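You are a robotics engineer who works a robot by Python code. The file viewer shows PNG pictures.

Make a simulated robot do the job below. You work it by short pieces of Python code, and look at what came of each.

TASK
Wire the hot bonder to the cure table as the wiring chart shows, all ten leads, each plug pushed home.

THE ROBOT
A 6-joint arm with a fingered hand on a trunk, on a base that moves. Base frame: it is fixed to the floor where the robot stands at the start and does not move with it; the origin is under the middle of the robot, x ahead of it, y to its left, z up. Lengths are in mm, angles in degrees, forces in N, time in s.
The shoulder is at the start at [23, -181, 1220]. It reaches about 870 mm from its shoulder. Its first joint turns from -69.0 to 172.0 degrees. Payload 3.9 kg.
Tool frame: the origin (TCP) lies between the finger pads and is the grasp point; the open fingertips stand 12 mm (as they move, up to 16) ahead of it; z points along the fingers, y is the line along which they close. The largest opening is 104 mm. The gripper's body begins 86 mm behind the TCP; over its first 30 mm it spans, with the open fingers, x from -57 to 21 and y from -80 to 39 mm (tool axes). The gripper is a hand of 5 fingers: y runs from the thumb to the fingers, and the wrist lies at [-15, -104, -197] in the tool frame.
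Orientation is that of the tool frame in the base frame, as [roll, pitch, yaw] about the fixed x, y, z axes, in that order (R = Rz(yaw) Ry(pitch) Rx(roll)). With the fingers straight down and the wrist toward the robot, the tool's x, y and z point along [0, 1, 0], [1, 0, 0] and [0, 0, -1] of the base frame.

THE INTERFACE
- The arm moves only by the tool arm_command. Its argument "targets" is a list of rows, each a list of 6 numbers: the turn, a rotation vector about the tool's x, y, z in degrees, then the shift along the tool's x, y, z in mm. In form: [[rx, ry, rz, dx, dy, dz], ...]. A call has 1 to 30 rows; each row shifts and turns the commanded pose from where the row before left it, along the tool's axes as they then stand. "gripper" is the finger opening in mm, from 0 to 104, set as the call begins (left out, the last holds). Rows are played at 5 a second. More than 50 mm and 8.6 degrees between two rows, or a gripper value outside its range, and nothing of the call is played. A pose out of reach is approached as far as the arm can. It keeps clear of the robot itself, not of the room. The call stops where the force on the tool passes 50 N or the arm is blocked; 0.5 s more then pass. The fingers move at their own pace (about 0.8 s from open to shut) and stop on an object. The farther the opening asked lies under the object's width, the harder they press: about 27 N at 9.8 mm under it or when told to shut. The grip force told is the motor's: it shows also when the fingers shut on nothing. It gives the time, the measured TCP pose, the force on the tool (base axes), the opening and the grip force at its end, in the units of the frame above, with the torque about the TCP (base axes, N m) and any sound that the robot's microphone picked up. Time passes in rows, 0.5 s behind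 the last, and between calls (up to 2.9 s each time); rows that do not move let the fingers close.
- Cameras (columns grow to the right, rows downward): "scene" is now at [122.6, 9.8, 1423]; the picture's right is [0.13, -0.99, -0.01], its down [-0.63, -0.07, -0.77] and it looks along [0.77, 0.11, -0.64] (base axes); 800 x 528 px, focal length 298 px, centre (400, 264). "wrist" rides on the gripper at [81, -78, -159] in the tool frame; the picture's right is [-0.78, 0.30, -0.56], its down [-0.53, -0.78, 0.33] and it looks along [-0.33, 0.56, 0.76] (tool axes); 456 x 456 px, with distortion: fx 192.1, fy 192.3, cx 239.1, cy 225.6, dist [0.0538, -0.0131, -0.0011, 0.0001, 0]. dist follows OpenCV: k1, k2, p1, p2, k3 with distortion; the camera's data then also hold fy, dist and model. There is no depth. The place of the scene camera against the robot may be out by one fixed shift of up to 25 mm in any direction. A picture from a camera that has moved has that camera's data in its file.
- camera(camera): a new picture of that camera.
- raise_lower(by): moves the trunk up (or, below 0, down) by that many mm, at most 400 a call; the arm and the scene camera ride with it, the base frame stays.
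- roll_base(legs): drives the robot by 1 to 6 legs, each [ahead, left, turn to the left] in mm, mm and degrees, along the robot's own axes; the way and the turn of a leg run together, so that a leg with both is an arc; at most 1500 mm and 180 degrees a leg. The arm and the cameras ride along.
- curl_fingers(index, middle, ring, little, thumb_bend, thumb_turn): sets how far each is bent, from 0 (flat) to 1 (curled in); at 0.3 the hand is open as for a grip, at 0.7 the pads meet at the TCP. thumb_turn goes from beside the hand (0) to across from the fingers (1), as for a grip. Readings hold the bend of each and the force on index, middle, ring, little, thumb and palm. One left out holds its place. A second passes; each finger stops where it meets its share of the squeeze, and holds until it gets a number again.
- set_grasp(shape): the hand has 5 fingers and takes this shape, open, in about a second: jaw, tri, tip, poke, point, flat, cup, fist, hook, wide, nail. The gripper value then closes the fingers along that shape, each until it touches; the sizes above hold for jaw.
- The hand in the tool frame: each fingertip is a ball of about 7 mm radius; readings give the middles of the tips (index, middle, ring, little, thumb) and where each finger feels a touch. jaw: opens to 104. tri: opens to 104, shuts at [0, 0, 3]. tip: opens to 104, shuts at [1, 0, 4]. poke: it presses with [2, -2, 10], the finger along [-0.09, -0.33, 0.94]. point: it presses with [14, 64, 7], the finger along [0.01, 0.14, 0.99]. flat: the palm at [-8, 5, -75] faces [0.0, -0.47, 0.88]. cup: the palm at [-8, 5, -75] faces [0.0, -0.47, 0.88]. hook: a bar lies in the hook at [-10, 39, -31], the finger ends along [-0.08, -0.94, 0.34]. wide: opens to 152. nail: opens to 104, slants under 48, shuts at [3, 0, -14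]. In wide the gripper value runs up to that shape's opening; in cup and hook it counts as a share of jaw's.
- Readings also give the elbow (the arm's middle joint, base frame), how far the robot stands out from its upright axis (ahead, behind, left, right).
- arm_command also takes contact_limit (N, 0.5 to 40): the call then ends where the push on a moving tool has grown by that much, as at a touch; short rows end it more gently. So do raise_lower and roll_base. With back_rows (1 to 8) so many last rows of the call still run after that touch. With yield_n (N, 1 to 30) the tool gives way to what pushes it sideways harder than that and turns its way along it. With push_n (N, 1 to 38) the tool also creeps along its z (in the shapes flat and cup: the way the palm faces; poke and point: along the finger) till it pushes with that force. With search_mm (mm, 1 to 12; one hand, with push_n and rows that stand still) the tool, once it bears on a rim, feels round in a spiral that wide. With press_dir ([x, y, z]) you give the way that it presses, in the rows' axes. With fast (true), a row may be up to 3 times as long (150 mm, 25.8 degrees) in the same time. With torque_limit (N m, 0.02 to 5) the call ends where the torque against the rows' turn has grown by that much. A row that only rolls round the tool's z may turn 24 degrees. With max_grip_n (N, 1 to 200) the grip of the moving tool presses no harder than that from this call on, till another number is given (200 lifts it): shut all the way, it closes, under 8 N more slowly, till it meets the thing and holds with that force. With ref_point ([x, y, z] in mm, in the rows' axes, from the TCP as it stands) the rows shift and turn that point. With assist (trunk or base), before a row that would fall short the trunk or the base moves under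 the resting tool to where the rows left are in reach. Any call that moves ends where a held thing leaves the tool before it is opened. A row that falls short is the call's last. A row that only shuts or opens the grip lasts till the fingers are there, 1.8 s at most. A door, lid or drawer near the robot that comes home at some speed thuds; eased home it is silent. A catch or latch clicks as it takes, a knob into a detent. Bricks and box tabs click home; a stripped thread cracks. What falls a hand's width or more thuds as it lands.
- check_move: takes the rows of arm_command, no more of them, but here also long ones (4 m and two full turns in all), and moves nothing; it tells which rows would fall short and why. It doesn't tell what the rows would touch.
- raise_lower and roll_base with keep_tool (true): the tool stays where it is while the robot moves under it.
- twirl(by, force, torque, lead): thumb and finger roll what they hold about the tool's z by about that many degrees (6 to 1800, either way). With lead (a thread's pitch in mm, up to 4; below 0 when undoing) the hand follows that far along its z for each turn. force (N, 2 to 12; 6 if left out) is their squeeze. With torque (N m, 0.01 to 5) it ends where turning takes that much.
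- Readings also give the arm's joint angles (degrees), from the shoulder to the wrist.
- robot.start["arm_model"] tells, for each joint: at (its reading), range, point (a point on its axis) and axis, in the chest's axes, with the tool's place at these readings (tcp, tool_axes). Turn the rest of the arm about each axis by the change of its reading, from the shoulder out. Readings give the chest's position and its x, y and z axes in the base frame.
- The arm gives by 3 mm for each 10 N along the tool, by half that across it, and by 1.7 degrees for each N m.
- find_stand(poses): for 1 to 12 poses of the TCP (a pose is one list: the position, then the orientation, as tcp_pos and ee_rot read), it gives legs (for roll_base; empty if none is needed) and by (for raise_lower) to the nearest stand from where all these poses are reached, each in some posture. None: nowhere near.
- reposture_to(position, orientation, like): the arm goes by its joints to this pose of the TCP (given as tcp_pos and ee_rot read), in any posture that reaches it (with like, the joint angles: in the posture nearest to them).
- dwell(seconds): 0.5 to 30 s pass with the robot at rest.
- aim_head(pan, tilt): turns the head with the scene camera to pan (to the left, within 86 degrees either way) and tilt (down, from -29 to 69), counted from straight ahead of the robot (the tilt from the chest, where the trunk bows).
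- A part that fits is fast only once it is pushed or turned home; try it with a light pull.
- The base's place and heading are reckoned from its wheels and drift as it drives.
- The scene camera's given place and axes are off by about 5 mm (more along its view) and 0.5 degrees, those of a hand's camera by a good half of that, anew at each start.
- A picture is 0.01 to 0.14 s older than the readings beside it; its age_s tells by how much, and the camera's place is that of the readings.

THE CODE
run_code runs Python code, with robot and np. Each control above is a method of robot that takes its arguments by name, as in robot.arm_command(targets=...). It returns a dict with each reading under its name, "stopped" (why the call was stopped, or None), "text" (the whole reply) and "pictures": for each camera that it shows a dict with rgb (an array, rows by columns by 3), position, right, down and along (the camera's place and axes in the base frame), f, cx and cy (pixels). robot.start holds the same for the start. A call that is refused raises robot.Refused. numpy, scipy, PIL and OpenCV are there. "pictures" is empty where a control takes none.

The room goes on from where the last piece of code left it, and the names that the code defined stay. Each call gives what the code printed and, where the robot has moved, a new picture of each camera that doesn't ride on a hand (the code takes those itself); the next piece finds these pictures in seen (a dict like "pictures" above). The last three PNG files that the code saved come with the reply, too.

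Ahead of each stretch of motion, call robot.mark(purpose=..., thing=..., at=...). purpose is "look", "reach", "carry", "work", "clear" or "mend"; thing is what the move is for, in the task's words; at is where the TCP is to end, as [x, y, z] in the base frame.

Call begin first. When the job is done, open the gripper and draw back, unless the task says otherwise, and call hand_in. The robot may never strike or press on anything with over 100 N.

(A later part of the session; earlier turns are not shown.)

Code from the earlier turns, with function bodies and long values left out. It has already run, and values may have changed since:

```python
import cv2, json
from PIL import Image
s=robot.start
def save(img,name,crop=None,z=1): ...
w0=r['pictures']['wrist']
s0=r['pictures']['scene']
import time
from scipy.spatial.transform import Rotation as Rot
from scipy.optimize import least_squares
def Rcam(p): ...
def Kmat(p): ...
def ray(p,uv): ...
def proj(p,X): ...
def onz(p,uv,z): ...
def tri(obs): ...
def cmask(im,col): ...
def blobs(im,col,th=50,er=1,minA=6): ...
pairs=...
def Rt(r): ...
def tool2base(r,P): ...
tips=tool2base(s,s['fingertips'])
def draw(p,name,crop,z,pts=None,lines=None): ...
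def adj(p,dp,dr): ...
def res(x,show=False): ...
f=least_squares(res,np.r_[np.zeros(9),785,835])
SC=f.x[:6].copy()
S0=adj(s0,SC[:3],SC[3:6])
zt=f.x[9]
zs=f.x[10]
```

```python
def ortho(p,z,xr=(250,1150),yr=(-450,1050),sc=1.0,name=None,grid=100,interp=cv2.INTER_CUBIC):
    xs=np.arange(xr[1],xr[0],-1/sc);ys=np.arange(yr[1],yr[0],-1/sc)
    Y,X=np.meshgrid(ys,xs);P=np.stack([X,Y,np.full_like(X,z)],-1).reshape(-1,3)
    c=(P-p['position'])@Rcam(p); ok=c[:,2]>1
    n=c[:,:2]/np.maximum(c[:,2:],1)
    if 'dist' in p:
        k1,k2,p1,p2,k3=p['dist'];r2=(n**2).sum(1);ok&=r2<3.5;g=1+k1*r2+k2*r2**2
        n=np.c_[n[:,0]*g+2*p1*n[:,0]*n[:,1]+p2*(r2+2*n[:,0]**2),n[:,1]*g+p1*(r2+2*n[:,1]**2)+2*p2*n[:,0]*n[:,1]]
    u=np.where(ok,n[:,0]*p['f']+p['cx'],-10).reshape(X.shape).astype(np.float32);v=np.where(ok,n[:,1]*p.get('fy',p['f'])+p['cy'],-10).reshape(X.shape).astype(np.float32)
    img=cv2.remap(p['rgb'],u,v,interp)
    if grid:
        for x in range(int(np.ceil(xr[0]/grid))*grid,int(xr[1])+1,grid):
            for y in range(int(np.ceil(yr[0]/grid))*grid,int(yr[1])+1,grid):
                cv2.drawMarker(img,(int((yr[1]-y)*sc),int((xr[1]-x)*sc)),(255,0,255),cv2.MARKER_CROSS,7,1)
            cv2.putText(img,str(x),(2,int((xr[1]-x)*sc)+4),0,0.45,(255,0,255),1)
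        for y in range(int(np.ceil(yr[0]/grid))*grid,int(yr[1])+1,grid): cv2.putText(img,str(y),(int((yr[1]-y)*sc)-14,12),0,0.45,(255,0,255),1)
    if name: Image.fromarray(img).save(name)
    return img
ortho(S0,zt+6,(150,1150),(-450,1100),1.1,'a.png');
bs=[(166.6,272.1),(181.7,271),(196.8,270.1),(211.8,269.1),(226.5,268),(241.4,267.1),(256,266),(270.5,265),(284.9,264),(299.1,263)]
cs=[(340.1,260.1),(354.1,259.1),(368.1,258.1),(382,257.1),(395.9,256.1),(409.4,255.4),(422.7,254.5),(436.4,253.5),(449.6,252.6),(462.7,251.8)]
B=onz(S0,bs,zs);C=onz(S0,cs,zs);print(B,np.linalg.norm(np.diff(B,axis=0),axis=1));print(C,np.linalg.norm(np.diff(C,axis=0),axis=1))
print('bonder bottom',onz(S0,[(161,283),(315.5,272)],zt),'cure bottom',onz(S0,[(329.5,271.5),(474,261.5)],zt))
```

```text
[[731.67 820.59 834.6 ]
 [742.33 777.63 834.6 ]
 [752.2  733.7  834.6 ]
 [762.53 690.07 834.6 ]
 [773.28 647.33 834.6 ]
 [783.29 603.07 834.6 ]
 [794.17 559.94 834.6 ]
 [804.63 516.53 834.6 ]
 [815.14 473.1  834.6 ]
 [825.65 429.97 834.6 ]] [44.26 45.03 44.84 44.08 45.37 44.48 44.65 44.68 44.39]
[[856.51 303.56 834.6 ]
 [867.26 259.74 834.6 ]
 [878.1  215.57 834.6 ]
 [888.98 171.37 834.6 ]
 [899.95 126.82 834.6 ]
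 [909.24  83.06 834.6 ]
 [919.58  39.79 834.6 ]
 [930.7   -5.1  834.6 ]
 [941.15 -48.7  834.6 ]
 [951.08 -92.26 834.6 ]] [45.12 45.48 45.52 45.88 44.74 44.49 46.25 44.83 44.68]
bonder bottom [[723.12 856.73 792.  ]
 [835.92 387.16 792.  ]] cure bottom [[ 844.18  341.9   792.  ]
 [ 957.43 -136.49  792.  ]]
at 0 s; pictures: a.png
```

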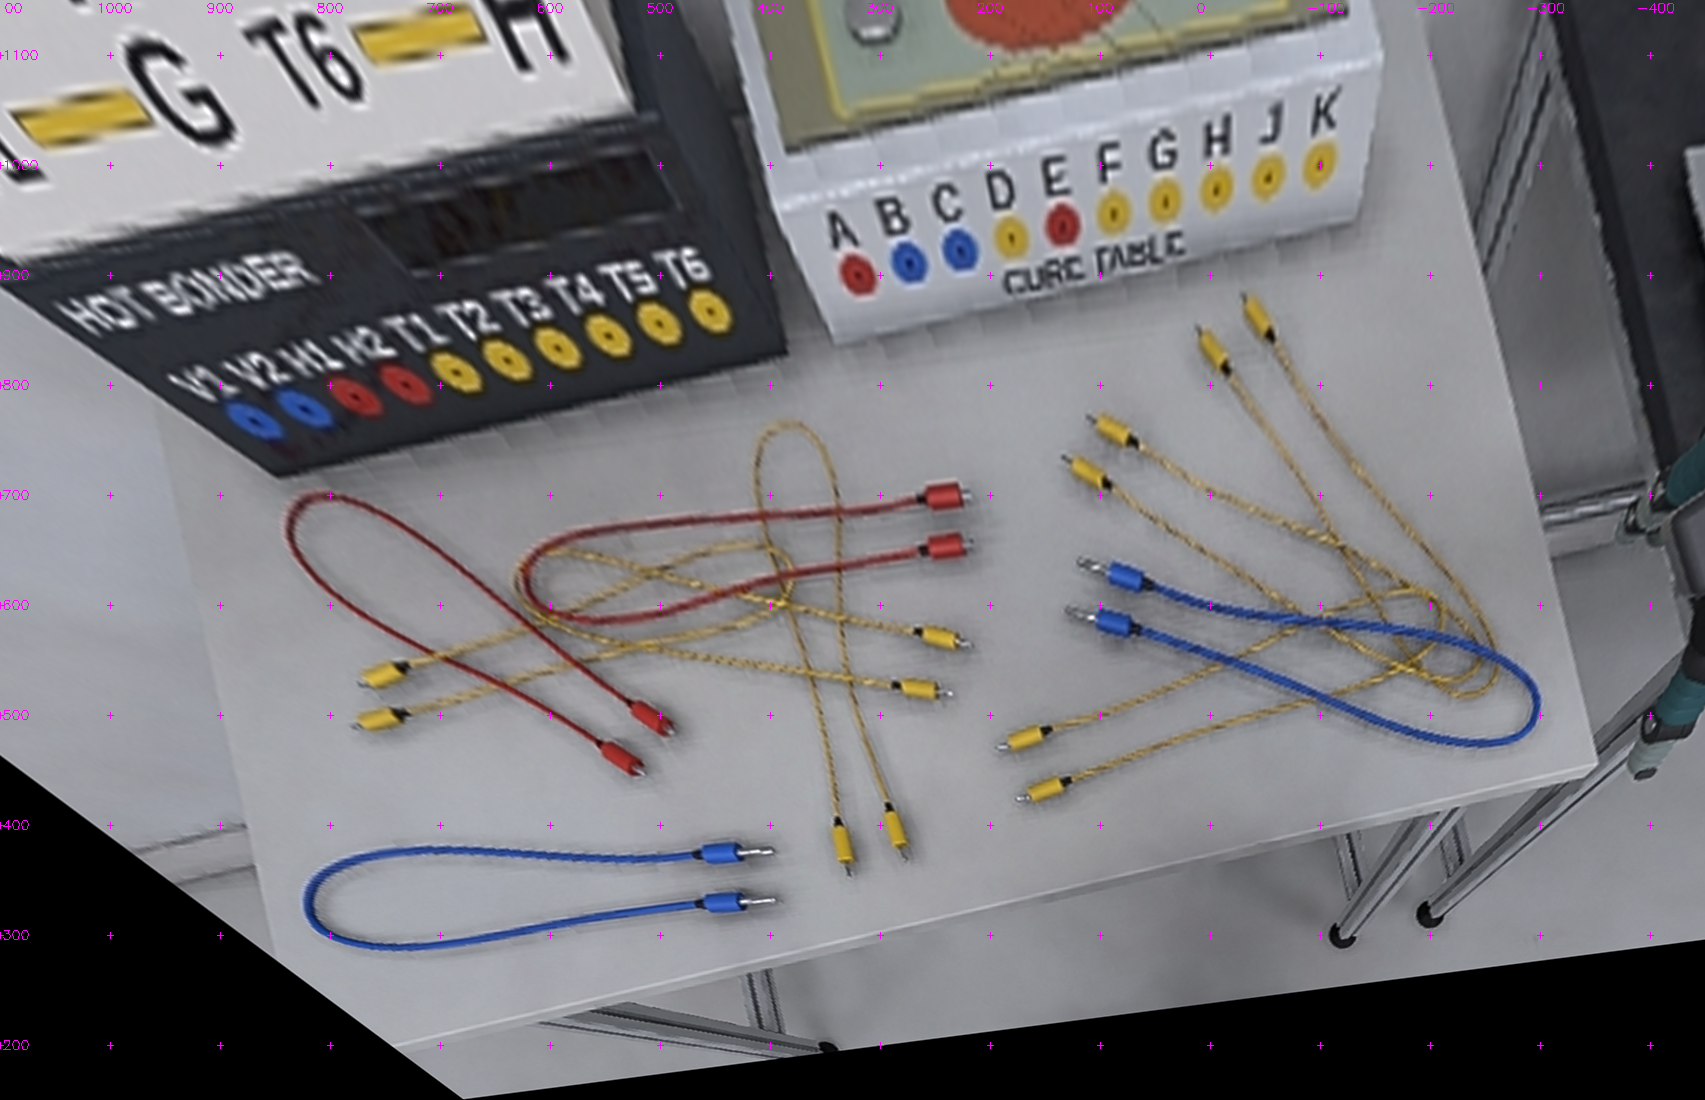

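```python
AM=s['arm_model']
TH=13.4
def Rz(a): return Rot.from_euler('z',a,degrees=True).as_matrix()
def grasp_R(psi,al,opt='A',roll=0):
    a=np.radians(al)
    if opt=='A': R=np.array([[np.cos(a),0,np.sin(a)],[0,-1,0],[np.sin(a),0,-np.cos(a)]])
    else: R=np.array([[-np.cos(a),0,np.sin(a)],[0,1,0],[-np.sin(a),0,-np.cos(a)]])
    return Rz(psi)@Rot.from_euler('x',roll,degrees=True).as_matrix()@R
def eul(R): return [float(v) for v in Rot.from_matrix(R).as_euler('xyz',degrees=True)]
d=Rz(TH)[:,0]
for al in (20,30,45):
  for k,X in (('V1',B[0]),('T6',B[9]),('A',C[0]),('K',C[9])):
    r=robot.find_stand(poses=[list(map(float,X-20*d))+eul(grasp_R(TH,al))]);print(al,k,r['text'])
for z in (1000,900,800,700,600,500):
  for x in (700,800,900,1000):
    r=robot.find_stand(poses=[[x,-180,z,180,0,90]]);print(x,z,r['text'])
save(w0['rgb'],'a.png',(0,280,130,456),6)
```

```text
20 V1 legs: [[75.0, 1050.0, 0.0]]
by: -100.0
20 T6 legs: [[150.0, 300.0, 0.0], [0.0, 0.0, 30.0]]
by: -200.0
20 A legs: [[150.0, 300.0, 0.0], [0.0, 0.0, 15.0]]
by: -200.0
20 K legs: [[225.0, 0.0, 0.0], [0.0, 0.0, 15.0]]
by: -200.0
30 V1 legs: [[0.0, 975.0, 0.0]]
by: -200.0
30 T6 legs: [[150.0, 300.0, 0.0], [0.0, 0.0, 30.0]]
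by: -200.0
30 A legs: [[150.0, 150.0, 0.0], [0.0, 0.0, 30.0]]
by: -200.0
30 K legs: [[225.0, 0.0, 0.0]]
by: -200.0
45 V1 legs: [[75.0, 450.0, 0.0], [0.0, 0.0, 60.0]]
by: -200.0
45 T6 legs: [[75.0, 375.0, 0.0], [0.0, 0.0, 15.0]]
by: -200.0
45 A legs: [[150.0, 300.0, 0.0], [0.0, 0.0, 15.0]]
by: -100.0
45 K legs: [[150.0, 0.0, 0.0]]
by: -300.0
700 1000 legs: [[75.0, 0.0, 0.0]]
by: 0.0
800 1000 legs: [[150.0, 0.0, 0.0]]
by: 0.0
900 1000 legs: [[225.0, 0.0, 0.0]]
by: -100.0
1000 1000 legs: [[225.0, -75.0, 0.0], [0.0, 0.0, 30.0]]
by: -100.0
700 900 legs: [[75.0, 0.0, 0.0]]
by: 0.0
800 900 legs: [[150.0, 0.0, 0.0]]
by: -100.0
900 900 legs: [[225.0, 0.0, 0.0]]
by: -100.0
1000 900 legs: [[225.0, -75.0, 0.0], [0.0, 0.0, 30.0]]
by: -200.0
700 800 legs: []
by: -200.0
800 800 legs: [[150.0, 0.0, 0.0]]
by: -100.0
900 800 legs: [[225.0, 0.0, 0.0]]
by: -200.0
1000 800 legs: [[225.0, 0.0, 0.0], [0.0, 0.0, 30.0]]
by: -200.0
700 700 legs: []
by: -200.0
800 700 legs: [[75.0, 0.0, 0.0]]
by: -300.0
900 700 legs: [[150.0, 0.0, 0.0]]
by: -300.0
1000 700 legs: [[225.0, -75.0, 0.0], [0.0, 0.0, 30.0]]
by: -200.0
700 600 legs: []
by: -300.0
800 600 legs: [[75.0, 0.0, 0.0]]
by: -300.0
900 600 legs: [[150.0, 0.0, 0.0]]
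by: -300.0
1000 600 legs: [[225.0, -75.0, 0.0], [0.0, 0.0, 30.0]]
by: -200.0
700 500 legs: []
by: -300.0
800 500 legs: [[75.0, 0.0, 0.0]]
by: -300.0
900 500 legs: [[150.0, 0.0, 0.0], [0.0, 0.0, 15.0]]
by: -300.0
1000 500 legs: [[150.0, -75.0, 0.0], [0.0, 0.0, 30.0]]
by: -300.0
at 0 s; pictures: scene, a.png
```

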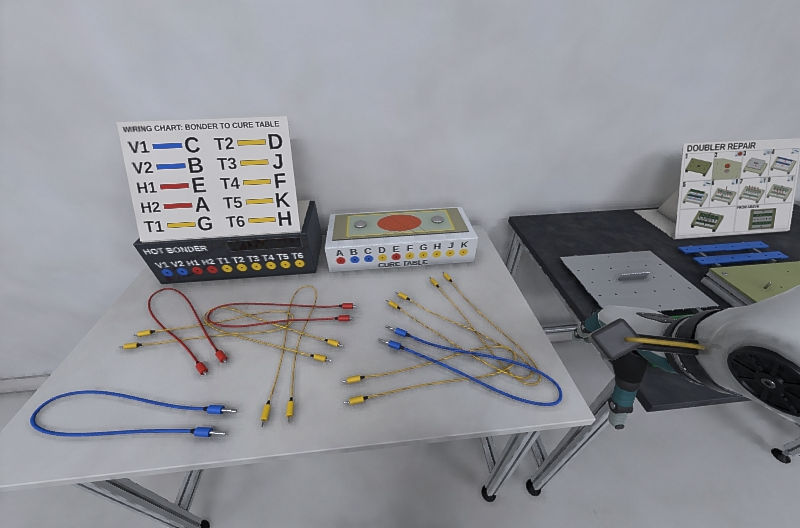

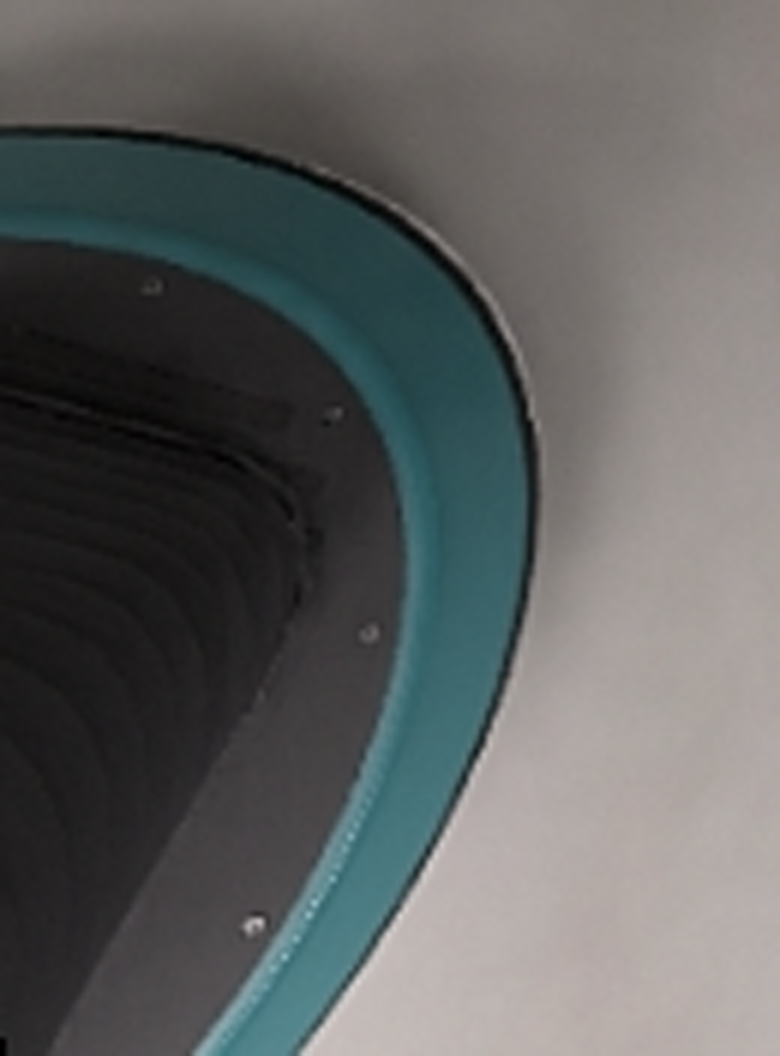

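```python
RT=Rz(TH)
def uv(X): return np.array(X)@RT      # base -> table axes
def xy(U): return np.array(U)@RT.T
print('feet',uv(onz(S0,[(488,494),(532,487),(205,524)],25)))
print('feet w',uv(onz(w0,[(146,284),(178,290)],25)))
rim=[(0,301),(20,302.5),(40,305.5),(60,314),(75,325),(85,340),(90,360),(88,385),(80,405),(66,430),(50,455)]
col=[(0,345),(20,350),(40,356),(48,362),(51,372),(49,382),(40,400),(25,425),(8,453)]
for z in (100,150,200,250):
    P=onz(w0,rim,z);print(z,np.hypot(P[:,0],P[:,1]-3))
for z in (200,250,300): print(z,onz(w0,col[:6],z)[:,:2].ravel())
for z in (500,600,700,790): print(z,onz(w0,col[5:],z)[:,:2].ravel())
# box tops and chart: intersect with panel plane u=903
def onplane(p,px,n,c):
    v=np.atleast_2d(ray(p,px));t=(c-p['position']@n)/(v@n);return (p['position']+v*t[:,None]).squeeze()
print('bonder top',uv(onplane(S0,[(133.5,244),(306,233.5)],d,903)))
print('cure top',uv(onplane(S0,[(325,247),(477.5,237)],d,903)))
for uu in (910,930,950): print('chart bottom',uv(onplane(S0,[(141,241.5),(300,232)],d,uu)))
for uu in (950,1000,1050,1100): print('chart top',uv(onplane(S0,[(116.5,122),(287,116.5)],d,uu)))
print('table corners',uv(onz(S0,[(594.5,420),(0,485),(0,432),(138,272),(483,226)],zt)))
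save(s0['rgb'],'a.png',(0,400,620,528),2.5)
```

```text
feet [[ 415.62 -386.27   25.  ]
 [ 418.95 -564.69   25.  ]
 [ 438.69  665.01   25.  ]]
feet w [[ 422.14 -382.17   25.  ]
 [ 421.39 -561.13   25.  ]]
100 [279.01 271.96 270.23 267.01 269.96 274.68 282.91 292.85 294.21 297.57 308.21]
150 [275.71 271.04 271.28 269.79 273.15 277.17 283.41 290.23 289.19 289.32 296.45]
200 [272.98 270.54 272.56 272.64 276.33 279.71 284.12 288.06 284.79 281.84 285.52]
250 [270.84 270.44 274.07 275.54 279.52 282.3  285.06 286.35 281.02 275.18 275.53]
200 [ 145.56   27.62  146.52  -25.52  144.91  -83.76  135.58 -114.74  113.73 -140.63   89.49 -153.4 ]
250 [ 153.51   19.25  154.43  -31.29  152.89  -86.69  144.02 -116.16  123.24 -140.79  100.18 -152.93]
300 [ 161.46   10.89  162.33  -37.06  160.87  -89.62  152.46 -117.57  132.74 -140.94  110.86 -152.46]
500 [ 153.61 -150.59  122.13 -156.56   80.5  -159.69   36.68 -161.87]
600 [ 174.99 -149.65  147.85 -154.8   111.97 -157.49   74.2  -159.37]
700 [ 196.36 -148.71  173.57 -153.04  143.43 -155.3   111.71 -156.88]
790 [ 215.6  -147.87  196.72 -151.45  171.75 -153.33  145.47 -154.64]
bonder top [[903.   666.61 943.95]
 [903.   183.24 944.62]]
cure top [[ 903.    136.    890.87]
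 [ 903.   -351.22  892.08]]
chart bottom [[910.   648.89 946.38]
 [910.   201.38 946.66]]
chart bottom [[930.   666.13 933.6 ]
 [930.   207.07 933.89]]
chart bottom [[950.   683.37 920.82]
 [950.   212.75 921.12]]
chart top [[ 950.    562.82 1253.55]
 [ 950.    173.02 1254.79]]
chart top [[1000.    598.52 1242.03]
 [1000.    184.78 1243.35]]
chart top [[1050.    634.22 1230.51]
 [1050.    196.55 1231.91]]
chart top [[1100.    669.92 1219.  ]
 [1100.    208.32 1220.47]]
table corners [[ 362.11 -449.96  792.  ]
 [ 370.09  684.81  792.  ]
 [ 468.7   767.46  792.  ]
 [ 966.56  769.    792.  ]
 [1116.31 -457.58  792.  ]]
at 0 s; pictures: a.png
```

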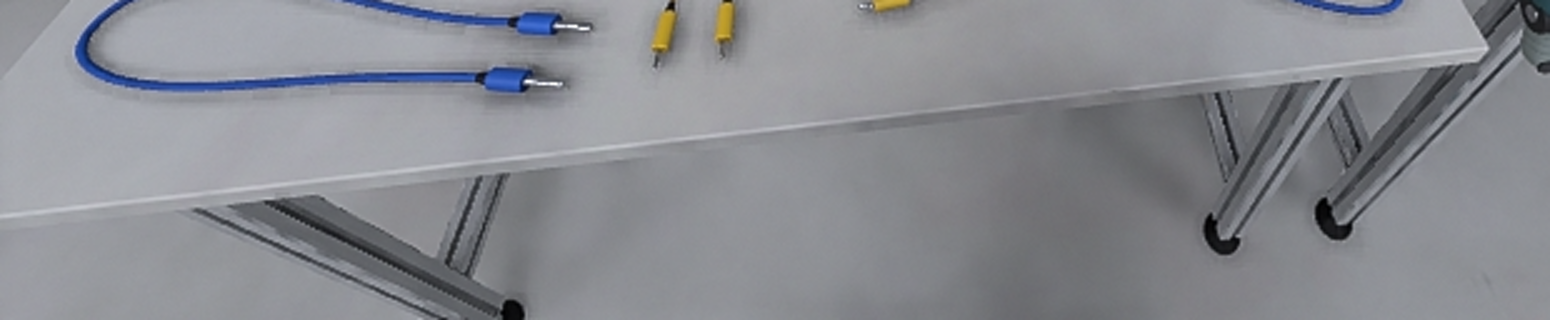

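```python
JI=[0,1,3,4,5,6]
Q0=np.array(AM['at'])[JI];PT=np.array(AM['point'])[JI];AX=np.array(AM['axis'])[JI];AX/=np.linalg.norm(AX,axis=1)[:,None]
LIM=np.array(AM['range'])[JI]
def orth(M):
    U,_,Vt=np.linalg.svd(M);return U@Vt
P0=np.array(AM['tcp']);R0=orth(np.array(AM['tool_axes']).T)
def rod(a,t):
    K=np.array([[0,-a[2],a[1]],[a[2],0,-a[0]],[-a[1],a[0],0]]);return np.eye(3)+np.sin(t)*K+(1-np.cos(t))*K@K
def fk(q,full=False):
    R=np.eye(3);t=np.zeros(3);pts=[];axs=[]
    for i in range(6):
        pts.append(R@PT[i]+t);axs.append(R@AX[i])
        Ri=rod(AX[i],np.radians(q[i]-Q0[i]));t=R@(PT[i]-Ri@PT[i])+t;R=R@Ri
    if full: return R@P0+t,R@R0,np.array(pts),np.array(axs)
    return R@P0+t,R@R0
def rv(R):
    c=np.clip((np.trace(R)-1)/2,-1,1);a=np.arccos(c)
    if a>3.1: return Rot.from_matrix(R).as_rotvec()
    w=np.array([R[2,1]-R[1,2],R[0,2]-R[2,0],R[1,0]-R[0,1]])/2
    return w if a<1e-6 else w*a/np.sin(a)
def ik(p,R,q,it=60,lim=True):
    q=np.array(q,float)
    for k in range(it):
        pp,RR,pts,axs=fk(q,True);e=np.r_[p-pp,200*rv(R@RR.T)]
        n=np.linalg.norm(e)
        if n<0.05: break
        J=np.r_[np.cross(axs,pp-pts).T,200*axs.T]
        dq=np.degrees(J.T@np.linalg.solve(J@J.T+(4+0.05*n*n/10)*np.eye(6),e));m=np.abs(dq).max()
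        if m>25:dq*=25/m
        q=q+dq
        if lim: q=np.clip(q,LIM[:,0],LIM[:,1])
    return q,n
CH_R=orth(np.array(s['chest axes']).T);CH_P=np.array(s['chest position'])-np.array([0.4,3.4,0])
def chest(stand):  # stand=(u,v,heading rel. table,dz)
    Rb=Rz(TH+stand[2]);return xy([stand[0],stand[1],0])+Rb@CH_P+np.array([0,0,stand[3]]),Rb@CH_R
def margin(q): return np.minimum(q-LIM[:,0],LIM[:,1]-q).min()
seeds=[np.array(a+b,float) for a in ([40,40,80],[0,60,80],[80,20,60],[-30,110,70],[130,120,60]) for b in ([-100,60,-120],[90,-60,30],[0,60,0],[0,-60,0],[100,60,100],[-100,-60,-60])]
def allik(p,R,stand):
    cp,cR=chest(stand);pl=cR.T@(p-cp);Rl=cR.T@R;out=[]
    for sd in seeds:
        q,n=ik(pl,Rl,sd,40)
        if n<0.5 and not any(np.abs(q-o).max()<3 for o in out): out.append(q)
    return out
SOCK=dict(zip(['V1','V2','H1','H2','T1','T2','T3','T4','T5','T6']+list('ABCDEFGHJK'),np.r_[B,C]))
print({k:uv(v)[:2].round() for k,v in SOCK.items()})
for st in [(200,400,17,-150),(200,100,17,-150),(200,250,17,-150),(200,250,17,0)]:
    print(st)
    for k in ['V1','H2','T6','A','E','K']:
        o=allik(SOCK[k]-18*d,grasp_R(TH,28),st);print(' ',k,[q.round().tolist() for q in o])
```

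```text
{'V1': array([902., 629.]), 'V2': array([902., 584.]), 'H1': array([902., 539.]), 'H2': array([902., 495.]), 'T1': array([902., 450.]), 'T2': array([902., 405.]), 'T3': array([902., 361.]), 'T4': array([902., 316.]), 'T5': array([903., 271.]), 'T6': array([903., 227.]), 'A': array([904.,  97.]), 'B': array([904.,  52.]), 'C': array([904.,   6.]), 'D': array([904., -39.]), 'E': array([905., -85.]), 'F': array([ 904., -130.]), 'G': array([ 904., -174.]), 'H': array([ 904., -221.]), 'J': array([ 904., -265.]), 'K': array([ 904., -310.])}
(200, 400, 17, -150)
  V1 []
  H2 [[66.0, -17.0, 48.0, 125.0, 104.0, -67.0]]
  T6 [[46.0, 1.0, 74.0, -43.0, -99.0, 102.0], [45.0, 15.0, 90.0, 148.0, 110.0, -89.0]]
  A [[41.0, 18.0, 80.0, -26.0, -98.0, 98.0]]
  E [[38.0, 42.0, 71.0, -3.0, -86.0, 98.0], [-51.0, 130.0, 59.0, -86.0, 41.0, -54.0], [-48.0, 126.0, 84.0, 65.0, -46.0, 159.0]]
  K []
(200, 100, 17, -150)
  V1 []
  H2 []
  T6 []
  A [[56.0, -17.0, 51.0, -56.0, -98.0, 117.0], [54.0, -9.0, 73.0, 127.0, 107.0, -82.0]]
  E [[46.0, 2.0, 74.0, -42.0, -99.0, 101.0], [45.0, 17.0, 90.0, 150.0, 109.0, -89.0]]
  K [[38.0, 33.0, 78.0, -12.0, -93.0, 99.0], [-50.0, 138.0, 68.0, -88.0, 44.0, -42.0], [-47.0, 134.0, 92.0, 66.0, -50.0, 169.0]]
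(200, 250, 17, -150)
  V1 []
  H2 []
  T6 [[54.0, -15.0, 55.0, -55.0, -98.0, 115.0], [52.0, -7.0, 77.0, 128.0, 107.0, -84.0]]
  A [[47.0, -2.0, 72.0, -45.0, -99.0, 103.0], [46.0, 12.0, 89.0, 145.0, 110.0, -89.0]]
  E [[41.0, 23.0, 80.0, -22.0, -97.0, 98.0]]
  K [[40.0, 48.0, 60.0, 2.0, -76.0, 93.0], [-51.0, 121.0, 73.0, 69.0, -39.0, 148.0], [-55.0, 124.0, 47.0, -75.0, 36.0, -71.0]]
(200, 250, 17, 0)
  V1 []
  H2 []
  T6 [[48.0, -13.0, 38.0, -55.0, -83.0, 132.0], [46.0, -6.0, 61.0, 132.0, 91.0, -67.0]]
  A [[38.0, -2.0, 59.0, -45.0, -83.0, 119.0], [37.0, 10.0, 75.0, 146.0, 92.0, -75.0]]
  E [[31.0, 19.0, 66.0, -25.0, -78.0, 111.0]]
  K [[38.0, 40.0, 38.0, -7.0, -53.0, 101.0]]
at 0 s; pictures: none, as the robot has not moved
```

```python
# plug centres (base xy) and headings read from the top-down map
def mp(px,py): return np.array([1150-py/1.1,1100-px/1.1,zt+8])
PL={'bL1':((722,853),(775,851)),'bL2':((726,902),(776,900)),'r1a':((652,716),(676,735)),'r1b':((621,757),(645,775)),
'r2a':((944,496),(972,494)),'r2b':((946,546),(973,543)),'ya1':((382,674),(358,684)),'ya2':((376,719),(352,726)),
'yb1':((939,638),(970,645)),'yb2':((920,689),(951,693)),'yc1':((842,846),(850,875)),'yc2':((895,830),(906,860)),
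'yd1':((1026,739),(996,748)),'yd2':((1045,790),(1016,799)),'bR1':((1127,577),(1077,562)),'bR2':((1114,623),(1066,608)),
'ye1':((1112,430),(1087,417)),'ye2':((1086,471),(1061,456)),'yf1':((1258,316),(1243,293)),'yf2':((1213,351),(1197,326))}
PLG={}
for k,(a,b) in PL.items():
    A_,B_=mp(*a),mp(*b);h=np.degrees(np.arctan2(B_[1]-A_[1],B_[0]-A_[0]));PLG[k]=(A_,h);print(k,uv(A_)[:2].round(),round((h-TH+180)%360-180))
def ikN(p,R,stand,sds=None):
    cp,cR=chest(stand);pl=cR.T@(p-cp);Rl=cR.T@R;best=None
    for sd in (sds or ([30,20,70,0,-90,90],[30,20,70,0,-90,-90],[30,20,70,0,-90,0],[10,50,70,0,-90,160],[10,50,70,0,-90,-160])):
        q,n=ik(pl,Rl,sd,40)
        if n<0.5 and (best is None or margin(q)>margin(best)): best=q
    return best
import itertools
for k in ['bL1','r1a','r2a','ya1','yb1','yc1','yd1','bR1','ye1','yf1']:
    X,h=PLG[k];out=[]
    for u_,v_,hd,dz in itertools.product((100,200),(-140,0,150,300,440),(-20,0,20,45),(-100,20,130)):
        q=ikN(X,grasp_R(h,26),(u_,v_,hd,dz),([30,20,70,0,-90,90],[30,20,70,0,-90,-120],[10,50,70,0,-90,160]))
        if q is not None: out.append((round(margin(q)),(u_,v_,hd,dz),q.round().tolist()))
    out.sort(reverse=True);print(k,len(out));[print('   ',o) for o in out[:5]]
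```

```text
bL1 [467. 345.] -101
bL2 [423. 352.] -101
r1a [603. 378.] -142
r1b [573. 414.] -140
r2a [736.  73.] -99
r2b [691.  82.] -97
ya1 [697. 608.] 99
ya2 [659. 623.] 93
yb1 [612. 108.] -116
yb2 [570. 135.] -111
yc1 [448. 237.] -178
yc2 [451. 187.] -173
yd1 [504.  52.] 93
yd2 [455.  46.] 94
bR1 [626. -72.] 60
bR2 [588. -50.] 59
ye1 [759. -89.] 49
ye2 [728. -58.] 46
yf1 [ 829. -242.] 20
yf2 [ 808. -195.] 19
bL1 3
    (12, (100, 150, 45, 130), [49.0, -8.0, 18.0, 18.0, -103.0, -109.0])
    (2, (100, 300, 20, 130), [37.0, -19.0, 34.0, -3.0, -113.0, -123.0])
    (1, (100, 440, 0, 130), [37.0, -22.0, 31.0, -19.0, -112.0, -140.0])
r1a 10
    (26, (200, 440, 45, -100), [-14.0, 86.0, 118.0, 123.0, -78.0, -57.0])
    (20, (200, 150, 45, 130), [43.0, 1.0, 34.0, 40.0, -95.0, -79.0])
    (17, (200, 440, 45, 20), [-7.0, 51.0, 106.0, 94.0, -98.0, -59.0])
    (13, (200, 300, 20, 130), [44.0, -10.0, 29.0, 26.0, -101.0, -93.0])
    (12, (200, 440, 45, 130), [0.0, 33.0, 85.0, 73.0, -103.0, -75.0])
r2a 1
    (4, (200, 300, 45, 130), [27.0, 33.0, 35.0, 29.0, -111.0, -146.0])
ya1 18
    (36, (100, 440, 45, 20), [11.0, 13.0, 95.0, 8.0, -59.0, 47.0])
    (34, (100, 440, 45, -100), [17.0, 18.0, 110.0, 12.0, -80.0, 50.0])
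    (33, (100, 440, 45, 130), [12.0, 10.0, 74.0, 7.0, -39.0, 43.0])
    (24, (200, 440, 45, 130), [-2.0, 1.0, 90.0, -5.0, -42.0, 47.0])
    (24, (200, 440, 45, 20), [-1.0, 1.0, 111.0, -3.0, -63.0, 46.0])
yb1 6
    (16, (200, 440, 45, 130), [-21.0, 54.0, 75.0, 79.0, -99.0, -118.0])
    (15, (200, 300, 45, 20), [-20.0, 66.0, 105.0, 97.0, -100.0, -88.0])
    (5, (100, 150, 45, 130), [40.0, 21.0, 29.0, 34.0, -110.0, -120.0])
    (4, (200, 300, 45, 130), [-7.0, 40.0, 84.0, 68.0, -111.0, -103.0])
    (2, (100, 440, 45, 20), [-8.0, 64.0, 68.0, 85.0, -113.0, -120.0])
yc1 37
    (39, (100, 300, 45, 130), [-27.0, 46.0, 104.0, 89.0, -60.0, -48.0])
    (35, (100, 150, 45, 130), [-6.0, 19.0, 100.0, 62.0, -80.0, -39.0])
    (33, (200, 440, 20, 130), [-22.0, 39.0, 105.0, 80.0, -82.0, -62.0])
    (30, (200, 150, 45, 130), [-18.0, 7.0, 113.0, 49.0, -81.0, -38.0])
    (26, (200, 300, 45, 130), [-40.0, 39.0, 118.0, 76.0, -55.0, -43.0])
yd1 43
    (62, (100, 440, 0, 130), [-2.0, 39.0, 81.0, 77.0, -48.0, -19.0])
    (47, (200, 440, -20, 130), [5.0, 24.0, 85.0, 64.0, -65.0, -27.0])
    (44, (200, 440, 0, 130), [-22.0, 45.0, 70.0, -65.0, 38.0, 123.0])
    (44, (100, 300, 0, 130), [-6.0, 21.0, 97.0, 48.0, -51.0, -2.0])
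    (42, (100, 440, 0, 20), [-13.0, 58.0, 102.0, 80.0, -42.0, 3.0])
bR1 62
    (65, (200, 440, 0, 130), [-1.0, 42.0, 71.0, 63.0, -30.0, 14.0])
    (65, (100, 440, 0, 20), [15.0, 42.0, 73.0, 52.0, -47.0, 23.0])
    (55, (100, 440, 0, -100), [13.0, 55.0, 89.0, 55.0, -56.0, 38.0])
    (54, (100, 440, 20, 130), [-12.0, 54.0, 59.0, 87.0, -17.0, 12.0])
    (51, (100, 300, 0, 20), [8.0, 28.0, 93.0, 27.0, -54.0, 41.0])
ye1 70
    (68, (100, 300, 20, 20), [6.0, 45.0, 75.0, 24.0, -43.0, 70.0])
    (65, (100, 440, 20, -100), [-1.0, 72.0, 70.0, 60.0, -38.0, 58.0])
    (60, (200, 440, 0, 20), [23.0, 37.0, 65.0, 38.0, -46.0, 33.0])
    (56, (200, 300, 20, 130), [-10.0, 38.0, 74.0, 10.0, -26.0, 83.0])
    (55, (200, 440, 0, -100), [22.0, 46.0, 82.0, 41.0, -60.0, 44.0])
yf1 49
    (61, (200, 300, 20, 20), [4.0, 51.0, 63.0, 15.0, -44.0, 98.0])
    (52, (200, 150, 20, 20), [5.0, 38.0, 82.0, -2.0, -63.0, 106.0])
    (51, (200, 300, 0, -100), [41.0, 28.0, 61.0, 2.0, -63.0, 68.0])
    (51, (200, 150, 20, 130), [12.0, 28.0, 55.0, -15.0, -43.0, 109.0])
    (45, (100, 150, 20, 20), [33.0, 30.0, 47.0, -9.0, -51.0, 94.0])
at 0 s; pictures: none, as the robot has not moved
```

```python
KS=[np.array([[0,-a[2],a[1]],[a[2],0,-a[0]],[-a[1],a[0],0]]) for a in AX]
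def bfk(Q):
    n=len(Q);R=np.tile(np.eye(3),(n,1,1));t=np.zeros((n,3));pts=[];axs=[]
    for i in range(6):
        pts.append(R@PT[i]+t);axs.append(R@AX[i]);a=np.radians(Q[:,i]-Q0[i])[:,None,None]
        Ri=np.eye(3)+np.sin(a)*KS[i]+(1-np.cos(a))*(KS[i]@KS[i]);t=np.einsum('nij,nj->ni',R,PT[i]-Ri@PT[i])+t;R=R@Ri
    return R@P0+t,R@R0,np.stack(pts,1),np.stack(axs,1)
def bik(P,R,Q,it=35):
    Q=np.array(Q,float).copy()
    for k in range(it):
        pp,RR,pts,axs=bfk(Q);e=np.c_[P-pp,200*Rot.from_matrix(R@RR.transpose(0,2,1)).as_rotvec()];n=np.linalg.norm(e,axis=1)
        J=np.concatenate([np.cross(axs,pp[:,None]-pts),200*axs],2).transpose(0,2,1)
        lam=(4+0.005*n*n)[:,None,None]
        dq=np.degrees((J.transpose(0,2,1)@np.linalg.solve(J@J.transpose(0,2,1)+lam*np.eye(6),e[...,None]))[...,0])
        dq*=np.minimum(1,25/np.maximum(np.abs(dq).max(1),1e-9))[:,None];Q+=dq
        Q[:,:3]=np.clip(Q[:,:3],LIM[:3,0]-10,LIM[:3,1]+10);Q[:,2]=np.maximum(Q[:,2],2)
    Q[:,3:]=(Q[:,3:]+180)%360-180
    return Q,n
def bmargin(Q):
    m=np.minimum(Q-LIM[:,0],LIM[:,1]-Q);m[:,2]=np.minimum(Q[:,2]-20,LIM[2,1]-Q[:,2]);return m.min(1)
def umax(h): h=np.radians(abs(h));return 350-(86*np.cos(h)+95*np.sin(h)+60)
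def ulim(v,h):
    u=umax(h)
    for lu,lv in ((418,-386),(425,685),(418,-563)):
        if abs(v-lv)<325: u=min(u,lu-np.sqrt(325**2-(v-lv)**2))
    return u
HS=(5,20,35,50,65,80);VS=np.arange(-150,901,75);DZ=(-200,-100,0,60,125)
STANDS=[(ulim(v,h),v,h,dz) for h in HS for dz in DZ for v in VS]
def chests(ST): c=[chest(t) for t in ST];return np.array([a for a,b in c]),np.array([b for a,b in c])
CP,CR=chests(STANDS)
def feas(p,R,br,CP=CP,CR=CR):
    P=np.einsum('nji,nj->ni',CR,p-CP);RL=CR.transpose(0,2,1)@R;n=len(P);best=np.full(n,-99.);bq=np.zeros((n,6))
    for j7 in (-120,0,120):
        sd=[20,35,75,15,-80,j7] if br=='N' else [20,40,90,-165,80,j7]
        Q,e=bik(P,RL,np.tile(sd,(n,1)));m=np.where((e<0.5)&((Q[:,4]<-12) if br=='N' else (Q[:,4]>12))&(Q[:,1]<105),bmargin(Q),-99)
        u=m>best;best[u]=m[u];bq[u]=Q[u]
    return best,bq
AL=21
t0=time.time();F={}
for br in 'NP':
    for k in ['bL1','r1a','r2a','ya1','yb1','yc1','yd1','bR1','ye1','yf1']: F[k,br]=feas(PLG[k][0],grasp_R(PLG[k][1],AL),br)
    for k in ['V1','H1','T2','T6','A','E','K']: F[k,br]=feas(SOCK[k]-22*d,grasp_R(TH,AL),br)
print(time.time()-t0)
def showF(keys,br):
  for ih,h in enumerate(HS):
    print('heading',h,'  v from -150 to 900; blocks dz',DZ)
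    for k in keys:
        m,q=F[k,br];m=m.reshape(len(HS),len(DZ),-1)[ih];q=q.reshape(len(HS),len(DZ),-1,6)[ih]
        print('%4s'%k,' | '.join(''.join('.' if a<4 else (('-' if b[3]<0 else '+') if br=='P' else ('o' if b[5]>-20 else 'x')) for a,b in zip(mm,qq)) for mm,qq in zip(m,q)))
keys=['bL1','r1a','r2a','yb1','yc1','ya1','yd1','bR1','ye1','yf1','V1','H1','T2','T6','A','E','K']
showF(keys,'N')
```

```text
x.......
 r2a ............... | ............... | ............... | ............... | ...............
 yb1 ............... | ............... | ............... | ............... | ...............
 yc1 ............... | .............x. | ......xx...xx.. | .....xxxxxxxx.. | ....xxxxxxxx...
 ya1 .........oooo.. | .........ooooo. | .........oooooo | .........oooooo | .........oooooo
 yd1 ............... | ............... | .....o.....x... | ....oo......... | ...oooo...x....
 bR1 ............... | ...o........... | ..ooo.......... | ..ooooo..o..... | ..ooooo..x.....
 ye1 .oooo.......... | .oooo.......... | .ooooooooo..... | ooooooooo...... | ooooooooo......
 yf1 oooooooo....... | oooooooo....... | oooooooo....... | ooooooo........ | oooooo.........
  V1 ............ooo | .............oo | .............oo | ..............o | ...............
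  H1 ...........oooo | ............ooo | .............oo | ..............o | ...............
  T2 .......oooooooo | .......oooooooo | ........oo....o | ............... | ...............
  T6 .....oooooo.... | .....oooooo.... | ......oooo..... | .......oo...... | ...............
   A ...ooooooo..... | ...ooooooo..... | ....oooooo..... | .....oooo...... | ...............
   E .oooooooo...... | .oooooooo...... | ..oooooo....... | ...ooooo....... | ...............
   K oooooo......... | oooooo......... | oooooo......... | ooooo.......... | ...............
heading 35   v from -150 to 900; blocks dz (-200, -100, 0, 60, 125)
 bL1 ............... | .........x..... | ..........x.... | ...........xx.. | ...........xxxx
 r1a .........xx.... | .........xxxx.. | ............... | ....x.......... | .....xxxxxx....
 r2a ............... | ............... | ............... | ............... | ...............
 yb1 ............... | .......x....... | ........x...... | ............... | ...............
 yc1 ............... | ............... | ....xxx........ | ...xxxxx...xx.. | ...xxxxxxxxx...
 ya1 ........ooo.... | ........oooo... | .......oooooo.. | .......oooooo.. | ......oooooooo.
 yd1 ............... | ............... | ....o.......... | ...oo.......... | ..oooo.........
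 bR1 .o............. | .o............. | .ooo........... | .oooo....x..... | oooooo.xx......
 ye1 o.............. | ooo............ | oooo........... | ooooooo........ | ooooooo........
 yf1 ............... | ooo............ | ooooo.oo....... | ooooooo........ | oooooo.........
  V1 ..........oooo. | ...........oooo | ............ooo | .............oo | ..............o
  H1 ........ooooooo | ........ooooooo | .........oooooo | ............ooo | ..............o
  T2 ......o...oooo. | ......oooooooo. | .......oooooooo | ........oooo.oo | ...............
  T6 ....o....oooo.. | ....oooooooo... | .....oooooo.... | .....ooooo..... | .......ooo.....
   A ..o.....ooo.... | ..ooooooooo.... | ...ooooooo..... | ....oooooo..... | .....oooo......
   E o.....o........ | ooooooooo...... | .oooooooo...... | .ooooooo....... | ..ooooo........
   K ...o..o........ | ooooo.o........ | oooooo......... | ooooo.......... | oooo...........
heading 50   v from -150 to 900; blocks dz (-200, -100, 0, 60, 125)
 bL1 ............... | ............... | ........x...... | .........x..... | ...x.....xxxx.x
 r1a ......x........ | ..x...xx....... | ...x..xxx...xx. | ...xxxxxxxxxx.. | ....xxxxxxxx...
 r2a ............... | ............... | ........x...... | ............... | ...............
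 yb1 ....x.......... | ....x.......... | .....x....x.... | .....xxxxx..... | .....xxxxx.....
 yc1 ............... | ............... | .xxoo.......... | xxxxxx......... | xxxxxxxx..xx...
 ya1 ...oooooo...... | ...ooooooo..... | ....ooooooo.... | ....oooooooo... | .....ooooooo...
 yd1 ............... | ............... | ..o............ | ..oo........... | .oooo..........
 bR1 ............... | o.............. | ooo............ | oooo........... | ooooo..........
 ye1 ............... | oo............. | ooo............ | oooo........... | oooooox........
 yf1 ............... | o.............. | oo.....o....... | ooo...o........ | oooooo.........
  V1 ............... | ........oooooo. | .........ooooo. | ...........oooo | .............oo
  H1 ............... | .......o..ooo.. | ........oooooo. | ........ooooooo | ............ooo
  T2 ............... | .....oo...o.... | ......ooooooo.. | .......oooooooo | .......oooo....
  T6 ............... | ...o........... | ....oooooooo... | ....ooooooo.... | .....ooooo.....
   A ............... | .o............. | ..ooooo...o.... | ..oooooooo..... | ...ooooooo.....
   E ............... | ............... | ooooo.......... | ooooooooo...... | .ooooooo.......
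   K ............... | ............... | oo............. | oooooo......... | ooooo..........
heading 65   v from -150 to 900; blocks dz (-200, -100, 0, 60, 125)
 bL1 ............... | ............... | .x....x........ | .......x....... | ..x....xxx.....
 r1a ....x.......... | .x..xx......... | ..xxxxx......x. | ..xxxxxx...xx.. | ...xxxxxxxxx...
 r2a ............... | ............... | ....x.......... | ....xxxxx...... | ...xxxx........
 yb1 ..x............ | ..x............ | ..xx........... | ..xxx.......... | xxxxxxxxx......
 yc1 ............... | oo............. | oooo........... | ooooo.......... | xxxxxx.........
 ya1 ..oooooo....... | ...ooooo....... | ...oooooo...... | ....oooooo..... | ....ooooooox...
 yd1 ............... | ............... | .o............. | .oo............ | oooo...........
 bR1 ............... | ............... | oo............. | oo............. | ooo............
 ye1 ............... | ............... | o.............. | oo............. | ooo....x.......
 yf1 ............... | ............... | ............... | o.............. | oo...o.........
  V1 ............... | .......o...o... | ........ooooo.. | ........ooooo.. | ...........ooo.
  H1 ............... | ......o........ | .......o.ooo... | .......oooooo.. | ........ooooooo
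  T2 ............... | ....o.......... | .....oo.o...... | .....oooooooo.. | ......oooooooo.
  T6 ............... | ............... | ...o........... | ...oooo...o.... | ....ooooooo....
   A ............... | o.............. | .o..o.....o.... | .oooo.......... | ..ooooo.oo.....
   E ............... | ............... | ............... | ooo.....o...... | oooooooo.......
   K ............... | ............... | ............... | .....o......... | oo.oo..........
heading 80   v from -150 to 900; blocks dz (-200, -100, 0, 60, 125)
 bL1 ....x.......... | ....x.......... | ....xx......... | .x..xxx........ | ..xxxxxx.......
 r1a x.ox........... | xxxx........... | .xxxx.......... | .xxxxx......... | ..xxxxxx..x....
 r2a ............... | .x............. | ..x............ | ..xxx.......... | ..xxxxxx.......
 yb1 x.............. | x.............. | xx............. | xxx............ | xxxxx..........
 yc1 o.............. | o.............. | ooo............ | oooo........... | ooooo..........
 ya1 ..oooo......... | ..oooo......... | ..ooooo........ | ...oooooo...... | ...ooooooo.....
 yd1 ............... | ............... | oo............. | oo............. | ooo............
 bR1 ............... | ............... | o.............. | o.............. | oo.............
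 ye1 ............... | ............... | ............... | ............... | o..............
 yf1 ............... | ............... | ............... | ............... | ...............
  V1 ............... | ......o........ | .......o.o..... | .......oooo.... | ........ooooo..
  H1 ............... | ............... | ............... | ......oo....... | .......oooooo..
  T2 ............... | ...o........... | ....o.......... | ....ooo........ | .....oo....oo..
  T6 ............... | ............... | ............... | ..oo........... | ...oo..........
   A ............... | ............... | o.............. | ooo............ | .oo..x.........
   E ............... | ............... | ............... | ............... | o......o.......
   K ............... | ............... | ............... | ............... | ....o..........
at 0 s; pictures: none, as the robot has not moved
```

```python
showF(keys,'P')
```

```text
---.....
 r2a ............... | ............... | ............... | ............... | ...............
 yb1 ............... | ............... | ............... | ............... | ........-......
 yc1 ......-........ | ......-........ | ...------..--.. | ...---------... | ..---------....
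 ya1 .........----.. | ..........----. | ..........-...- | .............-- | ............---
 yd1 ............... | ............... | ............... | ..........-.... | ....--...-.....
 bR1 ...-........... | ...-........... | ............... | +........-..... | ++.............
 ye1 +..--.......... | +...--......... | +...-----...... | +....---....... | ++...---.......
 yf1 ....----....... | +...----....... | +....--........ | +.....-........ | ++.............
  V1 ............++. | ............++. | .............+. | .............+. | ..............+
  H1 ........+++++.. | ...........++.. | ............+.. | .............+. | ...............
  T2 .........+++... | .......+++++... | ........+++.... | ........+...... | ...............
  T6 ....+.......... | .....++++...... | .....++++...... | ......++++..... | .......++......
   A ............... | ...++++........ | ....+++........ | ....+++........ | ......++.......
   E +.............. | ++++........... | .++++.......... | ..+++.......... | ...+++.........
   K ............... | +.............. | ++............. | ++............. | +++............
heading 35   v from -150 to 900; blocks dz (-200, -100, 0, 60, 125)
 bL1 ............... | ............... | ..........-.... | ..........---.. | ..........-----
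 r1a ............... | ...-........... | ....-.......... | .....-------... | ......----.....
 r2a ............... | ............... | ............... | ............... | ...............
 yb1 ............... | ............... | ........-...... | ........--..... | ...-...--......
 yc1 .....-......... | .-----......... | .------........ | --------...-... | -----------....
 ya1 ........---.... | .........---... | ....+....----.. | .........---... | .........--..--
 yd1 ............... | ............... | ............... | ............... | .....+.........
 bR1 ............... | +.............. | +.............. | +.............. | +.....+.+......
 ye1 ..-............ | ..-............ | ...--.......... | .....-......... | +.....-........
 yf1 ..-............ | ..-............ | ...----........ | ....---........ | .....-.........
  V1 ..........++... | .........++++.. | ...........++.. | ............+.. | ...............
  H1 ..............- | ........+++...- | ........++++... | ...........+... | ...............
  T2 .............-. | ......+......-- | .......++.....- | .......++.....- | ........++.....
  T6 ...+........... | ....+.......... | ....+++........ | .....++........ | ......+........
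   A ........--..... | ..+.....--..... | ...++.......... | ...++.......... | ....++.........
   E .....--........ | +.....---...... | +++...---...... | .++............ | ..+............
   K ..--..-........ | ...---......... | ...---......... | ............... | ...............
heading 50   v from -150 to 900; blocks dz (-200, -100, 0, 60, 125)
 bL1 ............... | ............... | ........-...... | ........--..... | ...-....-------
 r1a ..-....-....... | ......--....... | ...------..--.. | ....--------... | .....------....
 r2a ............... | ............... | ........-...... | ............... | ...............
 yb1 ............... | ............... | -....-......... | .....-----..... | ..-------......
 yc1 -.............. | ---............ | ------......... | -------........ | --------..-....
 ya1 .......--...... | ........--..... | ........---.... | .........---... | .........--..+.
 yd1 ............... | ............... | ............... | ............... | ....+..........
 bR1 ............... | ............... | ............... | ............... | +..............
 ye1 ............... | .-............. | ..-............ | ............... | ...............
 yf1 ............... | -.............. | .-............. | .---.--........ | ...---.........
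  V1 .............-. | .............-. | .........+...-- | ..........+...- | ..............-
  H1 ............-.. | ............-.. | .......++....-. | ........+....-- | .........+....-
  T2 ..........-.... | ..........--... | ......+....--.. | ......+.....--- | .......+.......
  T6 ............... | .......-....... | ...++...---.... | ....+...---.... | ...............
   A ............... | ............... | ..+...--....... | ..+...----..... | .......--......
   E ............... | ...-........... | +..--...-...... | +...----....... | .....--........
   K ............... | -.............. | --...-......... | .----.......... | ..--...........
heading 65   v from -150 to 900; blocks dz (-200, -100, 0, 60, 125)
 bL1 ............... | ......-........ | ......--....... | ..-...---...... | ...-------....-
 r1a .-..--......... | ..----......... | ..-----........ | ...-----...-... | ....-------....
 r2a ............... | ............... | ....--..-...... | ....----....... | ...............
 yb1 ............... | ..-............ | ..--........... | ------...-..... | .--------......
 yc1 ..-............ | ............... | ----........... | -----.......... | ------.........
 ya1 ......--....... | ......--....... | .......--...... | ............... | ...........+...
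 yd1 ............... | ............... | ............... | ............... | ++++...........
 bR1 ............... | ............... | ............... | ............... | ...............
 ye1 ............... | ............... | -.............. | ............... | ...............
 yf1 ............... | ............... | ............... | -.............. | -----..........
  V1 ...........-... | ...........-... | ...........--.. | ............--. | .............--
  H1 ............... | ..........-.... | ......+...--... | ..........---.. | ............---
  T2 ............... | ............... | ........-...... | ........------- | .........---...
  T6 ............... | ............... | ..+..--........ | ......--..-.... | ......----.....
   A ............... | ............... | ....-.......... | ....--......... | .....----......
   E ............... | .-............. | .--............ | ..--........... | ..-----........
   K ............... | ............... | ............... | -.............. | ----...........
heading 80   v from -150 to 900; blocks dz (-200, -100, 0, 60, 125)
 bL1 ....-.......... | ....-.......... | .-.---......... | .------........ | ..-------......
 r1a .---........... | .---........... | .----.......... | ..----.....-... | ...-----.--....
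 r2a ............... | ............... | ..-............ | .----..-....... | ...---.........
 yb1 -.............. | -.............. | --............. | ---............ | ------.........
 yc1 -.............. | .-............. | ..-............ | -..-........... | ----......-....
 ya1 .....-......... | .....-......... | ......-........ | ............... | ...............
 yd1 ............... | ............... | ............... | .+............. | +++............
 bR1 ............... | ............... | ............... | ............... | ...............
 ye1 ............... | ............... | ............... | -.............. | ...............
 yf1 ............... | ............... | ............... | ............... | -..............
  V1 ............... | ............... | .........--.... | .........---... | ..........----.
  H1 ............... | ............... | ........-...... | ........---.... | ........------.
  T2 ............... | ............... | ......-........ | ......--....... | ......-----....
  T6 ............... | ............... | ...--.......... | ....--......... | ....----.-.....
   A ............... | ............... | ..-............ | ..--........... | ..----.........
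   E ............... | ............... | ............... | -.............. | ----...........
   K ............... | ............... | ............... | ............... | -..............
at 0 s; pictures: none, as the robot has not moved
```

```python
HS=(-10,5,20,35,50,65,80);DZ=(-100,-25,50,120)
STANDS=[(ulim(v,h)-du,v,h,dz) for du in (0,90,180) for h in HS for dz in DZ for v in VS]
CP,CR=chests(STANDS)
def grasp2(psi,al,roll): return grasp_R(psi,al,'A',roll)
print(grasp2(0,21,15)@np.array([-15,-104,-197]),grasp2(0,21,0)@np.array([-15,-104,-197]))
G={}
for k in ['bR1','yd1','ya1','ye1','yf1','r2a','r2b']:
    m,q=feas(PLG[k][0],grasp_R(PLG[k][1],AL),'P',CP,CR);m=np.where(q[:,3]<0,m,-99);G[k]=(m,q)
    print(k,(m>5).sum())
    for i in np.argsort(-m)[:6]: print('   ',round(m[i]),np.round(STANDS[i]).tolist(),q[i].round().tolist())
```

```text
[-84.6   54.25 199.37] [-84.6  104.   178.54]
bR1 108
    47 [-3.0, 300.0, 20.0, -100.0] [-9.0, 82.0, 79.0, -111.0, 37.0, -125.0]
    38 [106.0, 300.0, 5.0, -100.0] [3.0, 67.0, 97.0, -126.0, 53.0, -128.0]
    38 [-3.0, 300.0, 20.0, -25.0] [-2.0, 66.0, 72.0, -121.0, 38.0, -134.0]
    36 [87.0, 300.0, 20.0, 120.0] [-14.0, 54.0, 68.0, -127.0, 20.0, -136.0]
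    34 [-3.0, 225.0, 20.0, -100.0] [4.0, 70.0, 89.0, -130.0, 53.0, -117.0]
    32 [106.0, 300.0, 5.0, -25.0] [2.0, 56.0, 90.0, -132.0, 48.0, -135.0]
yd1 136
    40 [106.0, 450.0, 5.0, 120.0] [-12.0, 46.0, 64.0, -75.0, 38.0, 132.0]
    39 [111.0, 600.0, 5.0, -25.0] [-27.0, 74.0, 59.0, -34.0, 46.0, 119.0]
    39 [-3.0, 450.0, 20.0, 50.0] [-27.0, 64.0, 66.0, -45.0, 28.0, 132.0]
    39 [189.0, 450.0, -10.0, 120.0] [-5.0, 39.0, 69.0, -91.0, 48.0, 133.0]
    38 [142.0, 525.0, -10.0, 50.0] [8.0, 45.0, 60.0, -90.0, 59.0, 134.0]
    35 [142.0, 525.0, 5.0, 50.0] [-31.0, 65.0, 71.0, -41.0, 34.0, 119.0]
ya1 183
    42 [100.0, 675.0, 35.0, -100.0] [-12.0, 81.0, 100.0, -113.0, 37.0, -130.0]
    40 [-12.0, 450.0, 65.0, -25.0] [-9.0, 72.0, 76.0, -124.0, 36.0, -119.0]
    39 [21.0, 600.0, 50.0, -25.0] [-14.0, 73.0, 82.0, -115.0, 30.0, -133.0]
    37 [52.0, 525.0, 50.0, -100.0] [-0.0, 72.0, 96.0, -127.0, 51.0, -119.0]
    36 [75.0, 900.0, 35.0, 50.0] [-23.0, 63.0, 59.0, -46.0, 28.0, 136.0]
    35 [-12.0, 450.0, 65.0, 50.0] [-1.0, 58.0, 65.0, -129.0, 32.0, -132.0]
ye1 111
    39 [177.0, 375.0, 20.0, 50.0] [-12.0, 64.0, 61.0, -116.0, 24.0, -133.0]
    36 [196.0, 375.0, 5.0, -100.0] [14.0, 62.0, 79.0, -128.0, 55.0, -135.0]
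    35 [-15.0, 225.0, 35.0, -100.0] [12.0, 71.0, 58.0, -129.0, 50.0, -120.0]
    34 [75.0, 225.0, 35.0, -25.0] [-32.0, 91.0, 77.0, -130.0, 30.0, -75.0]
    33 [87.0, 300.0, 20.0, -100.0] [13.0, 67.0, 72.0, -131.0, 53.0, -124.0]
    33 [75.0, 300.0, 35.0, 50.0] [-15.0, 68.0, 53.0, -117.0, 23.0, -120.0]
yf1 63
    35 [-12.0, -150.0, 65.0, -100.0] [-11.0, 86.0, 56.0, -129.0, 70.0, -60.0]
    28 [78.0, -75.0, 65.0, 50.0] [-38.0, 80.0, 65.0, -132.0, 53.0, -36.0]
    27 [72.0, 0.0, 50.0, -25.0] [-17.0, 80.0, 68.0, -137.0, 62.0, -56.0]
    27 [162.0, -75.0, 50.0, -25.0] [-27.0, 88.0, 93.0, -137.0, 73.0, -31.0]
    26 [177.0, 300.0, 20.0, -100.0] [12.0, 72.0, 58.0, -138.0, 56.0, -104.0]
    26 [92.0, -150.0, 80.0, 120.0] [-40.0, 68.0, 57.0, -136.0, 51.0, -28.0]
r2a 17
    22 [182.0, 75.0, 80.0, 50.0] [-29.0, 68.0, 52.0, -73.0, 93.0, 47.0]
    18 [168.0, 300.0, 65.0, 50.0] [-28.0, 69.0, 41.0, -84.0, 97.0, 25.0]
    18 [182.0, 0.0, 80.0, -25.0] [-25.0, 76.0, 60.0, -67.0, 97.0, 58.0]
    16 [182.0, 150.0, 80.0, 120.0] [-23.0, 58.0, 36.0, -84.0, 92.0, 33.0]
    13 [182.0, 225.0, 80.0, 120.0] [-33.0, 58.0, 33.0, -77.0, 89.0, 24.0]
    13 [182.0, 75.0, 80.0, 120.0] [-8.0, 56.0, 33.0, -96.0, 97.0, 38.0]
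r2b 37
    30 [182.0, 150.0, 80.0, 120.0] [-35.0, 60.0, 53.0, -77.0, 85.0, 42.0]
    25 [182.0, 75.0, 80.0, 50.0] [-41.0, 73.0, 67.0, -65.0, 83.0, 53.0]
    23 [162.0, 375.0, 50.0, -25.0] [-42.0, 88.0, 62.0, -70.0, 92.0, 28.0]
    23 [182.0, 75.0, 80.0, 120.0] [-19.0, 56.0, 50.0, -89.0, 92.0, 48.0]
    23 [168.0, 300.0, 65.0, 120.0] [-23.0, 59.0, 43.0, -95.0, 92.0, 26.0]
    22 [168.0, 225.0, 65.0, 50.0] [-30.0, 70.0, 62.0, -82.0, 93.0, 42.0]
at 0 s; pictures: none, as the robot has not moved
```

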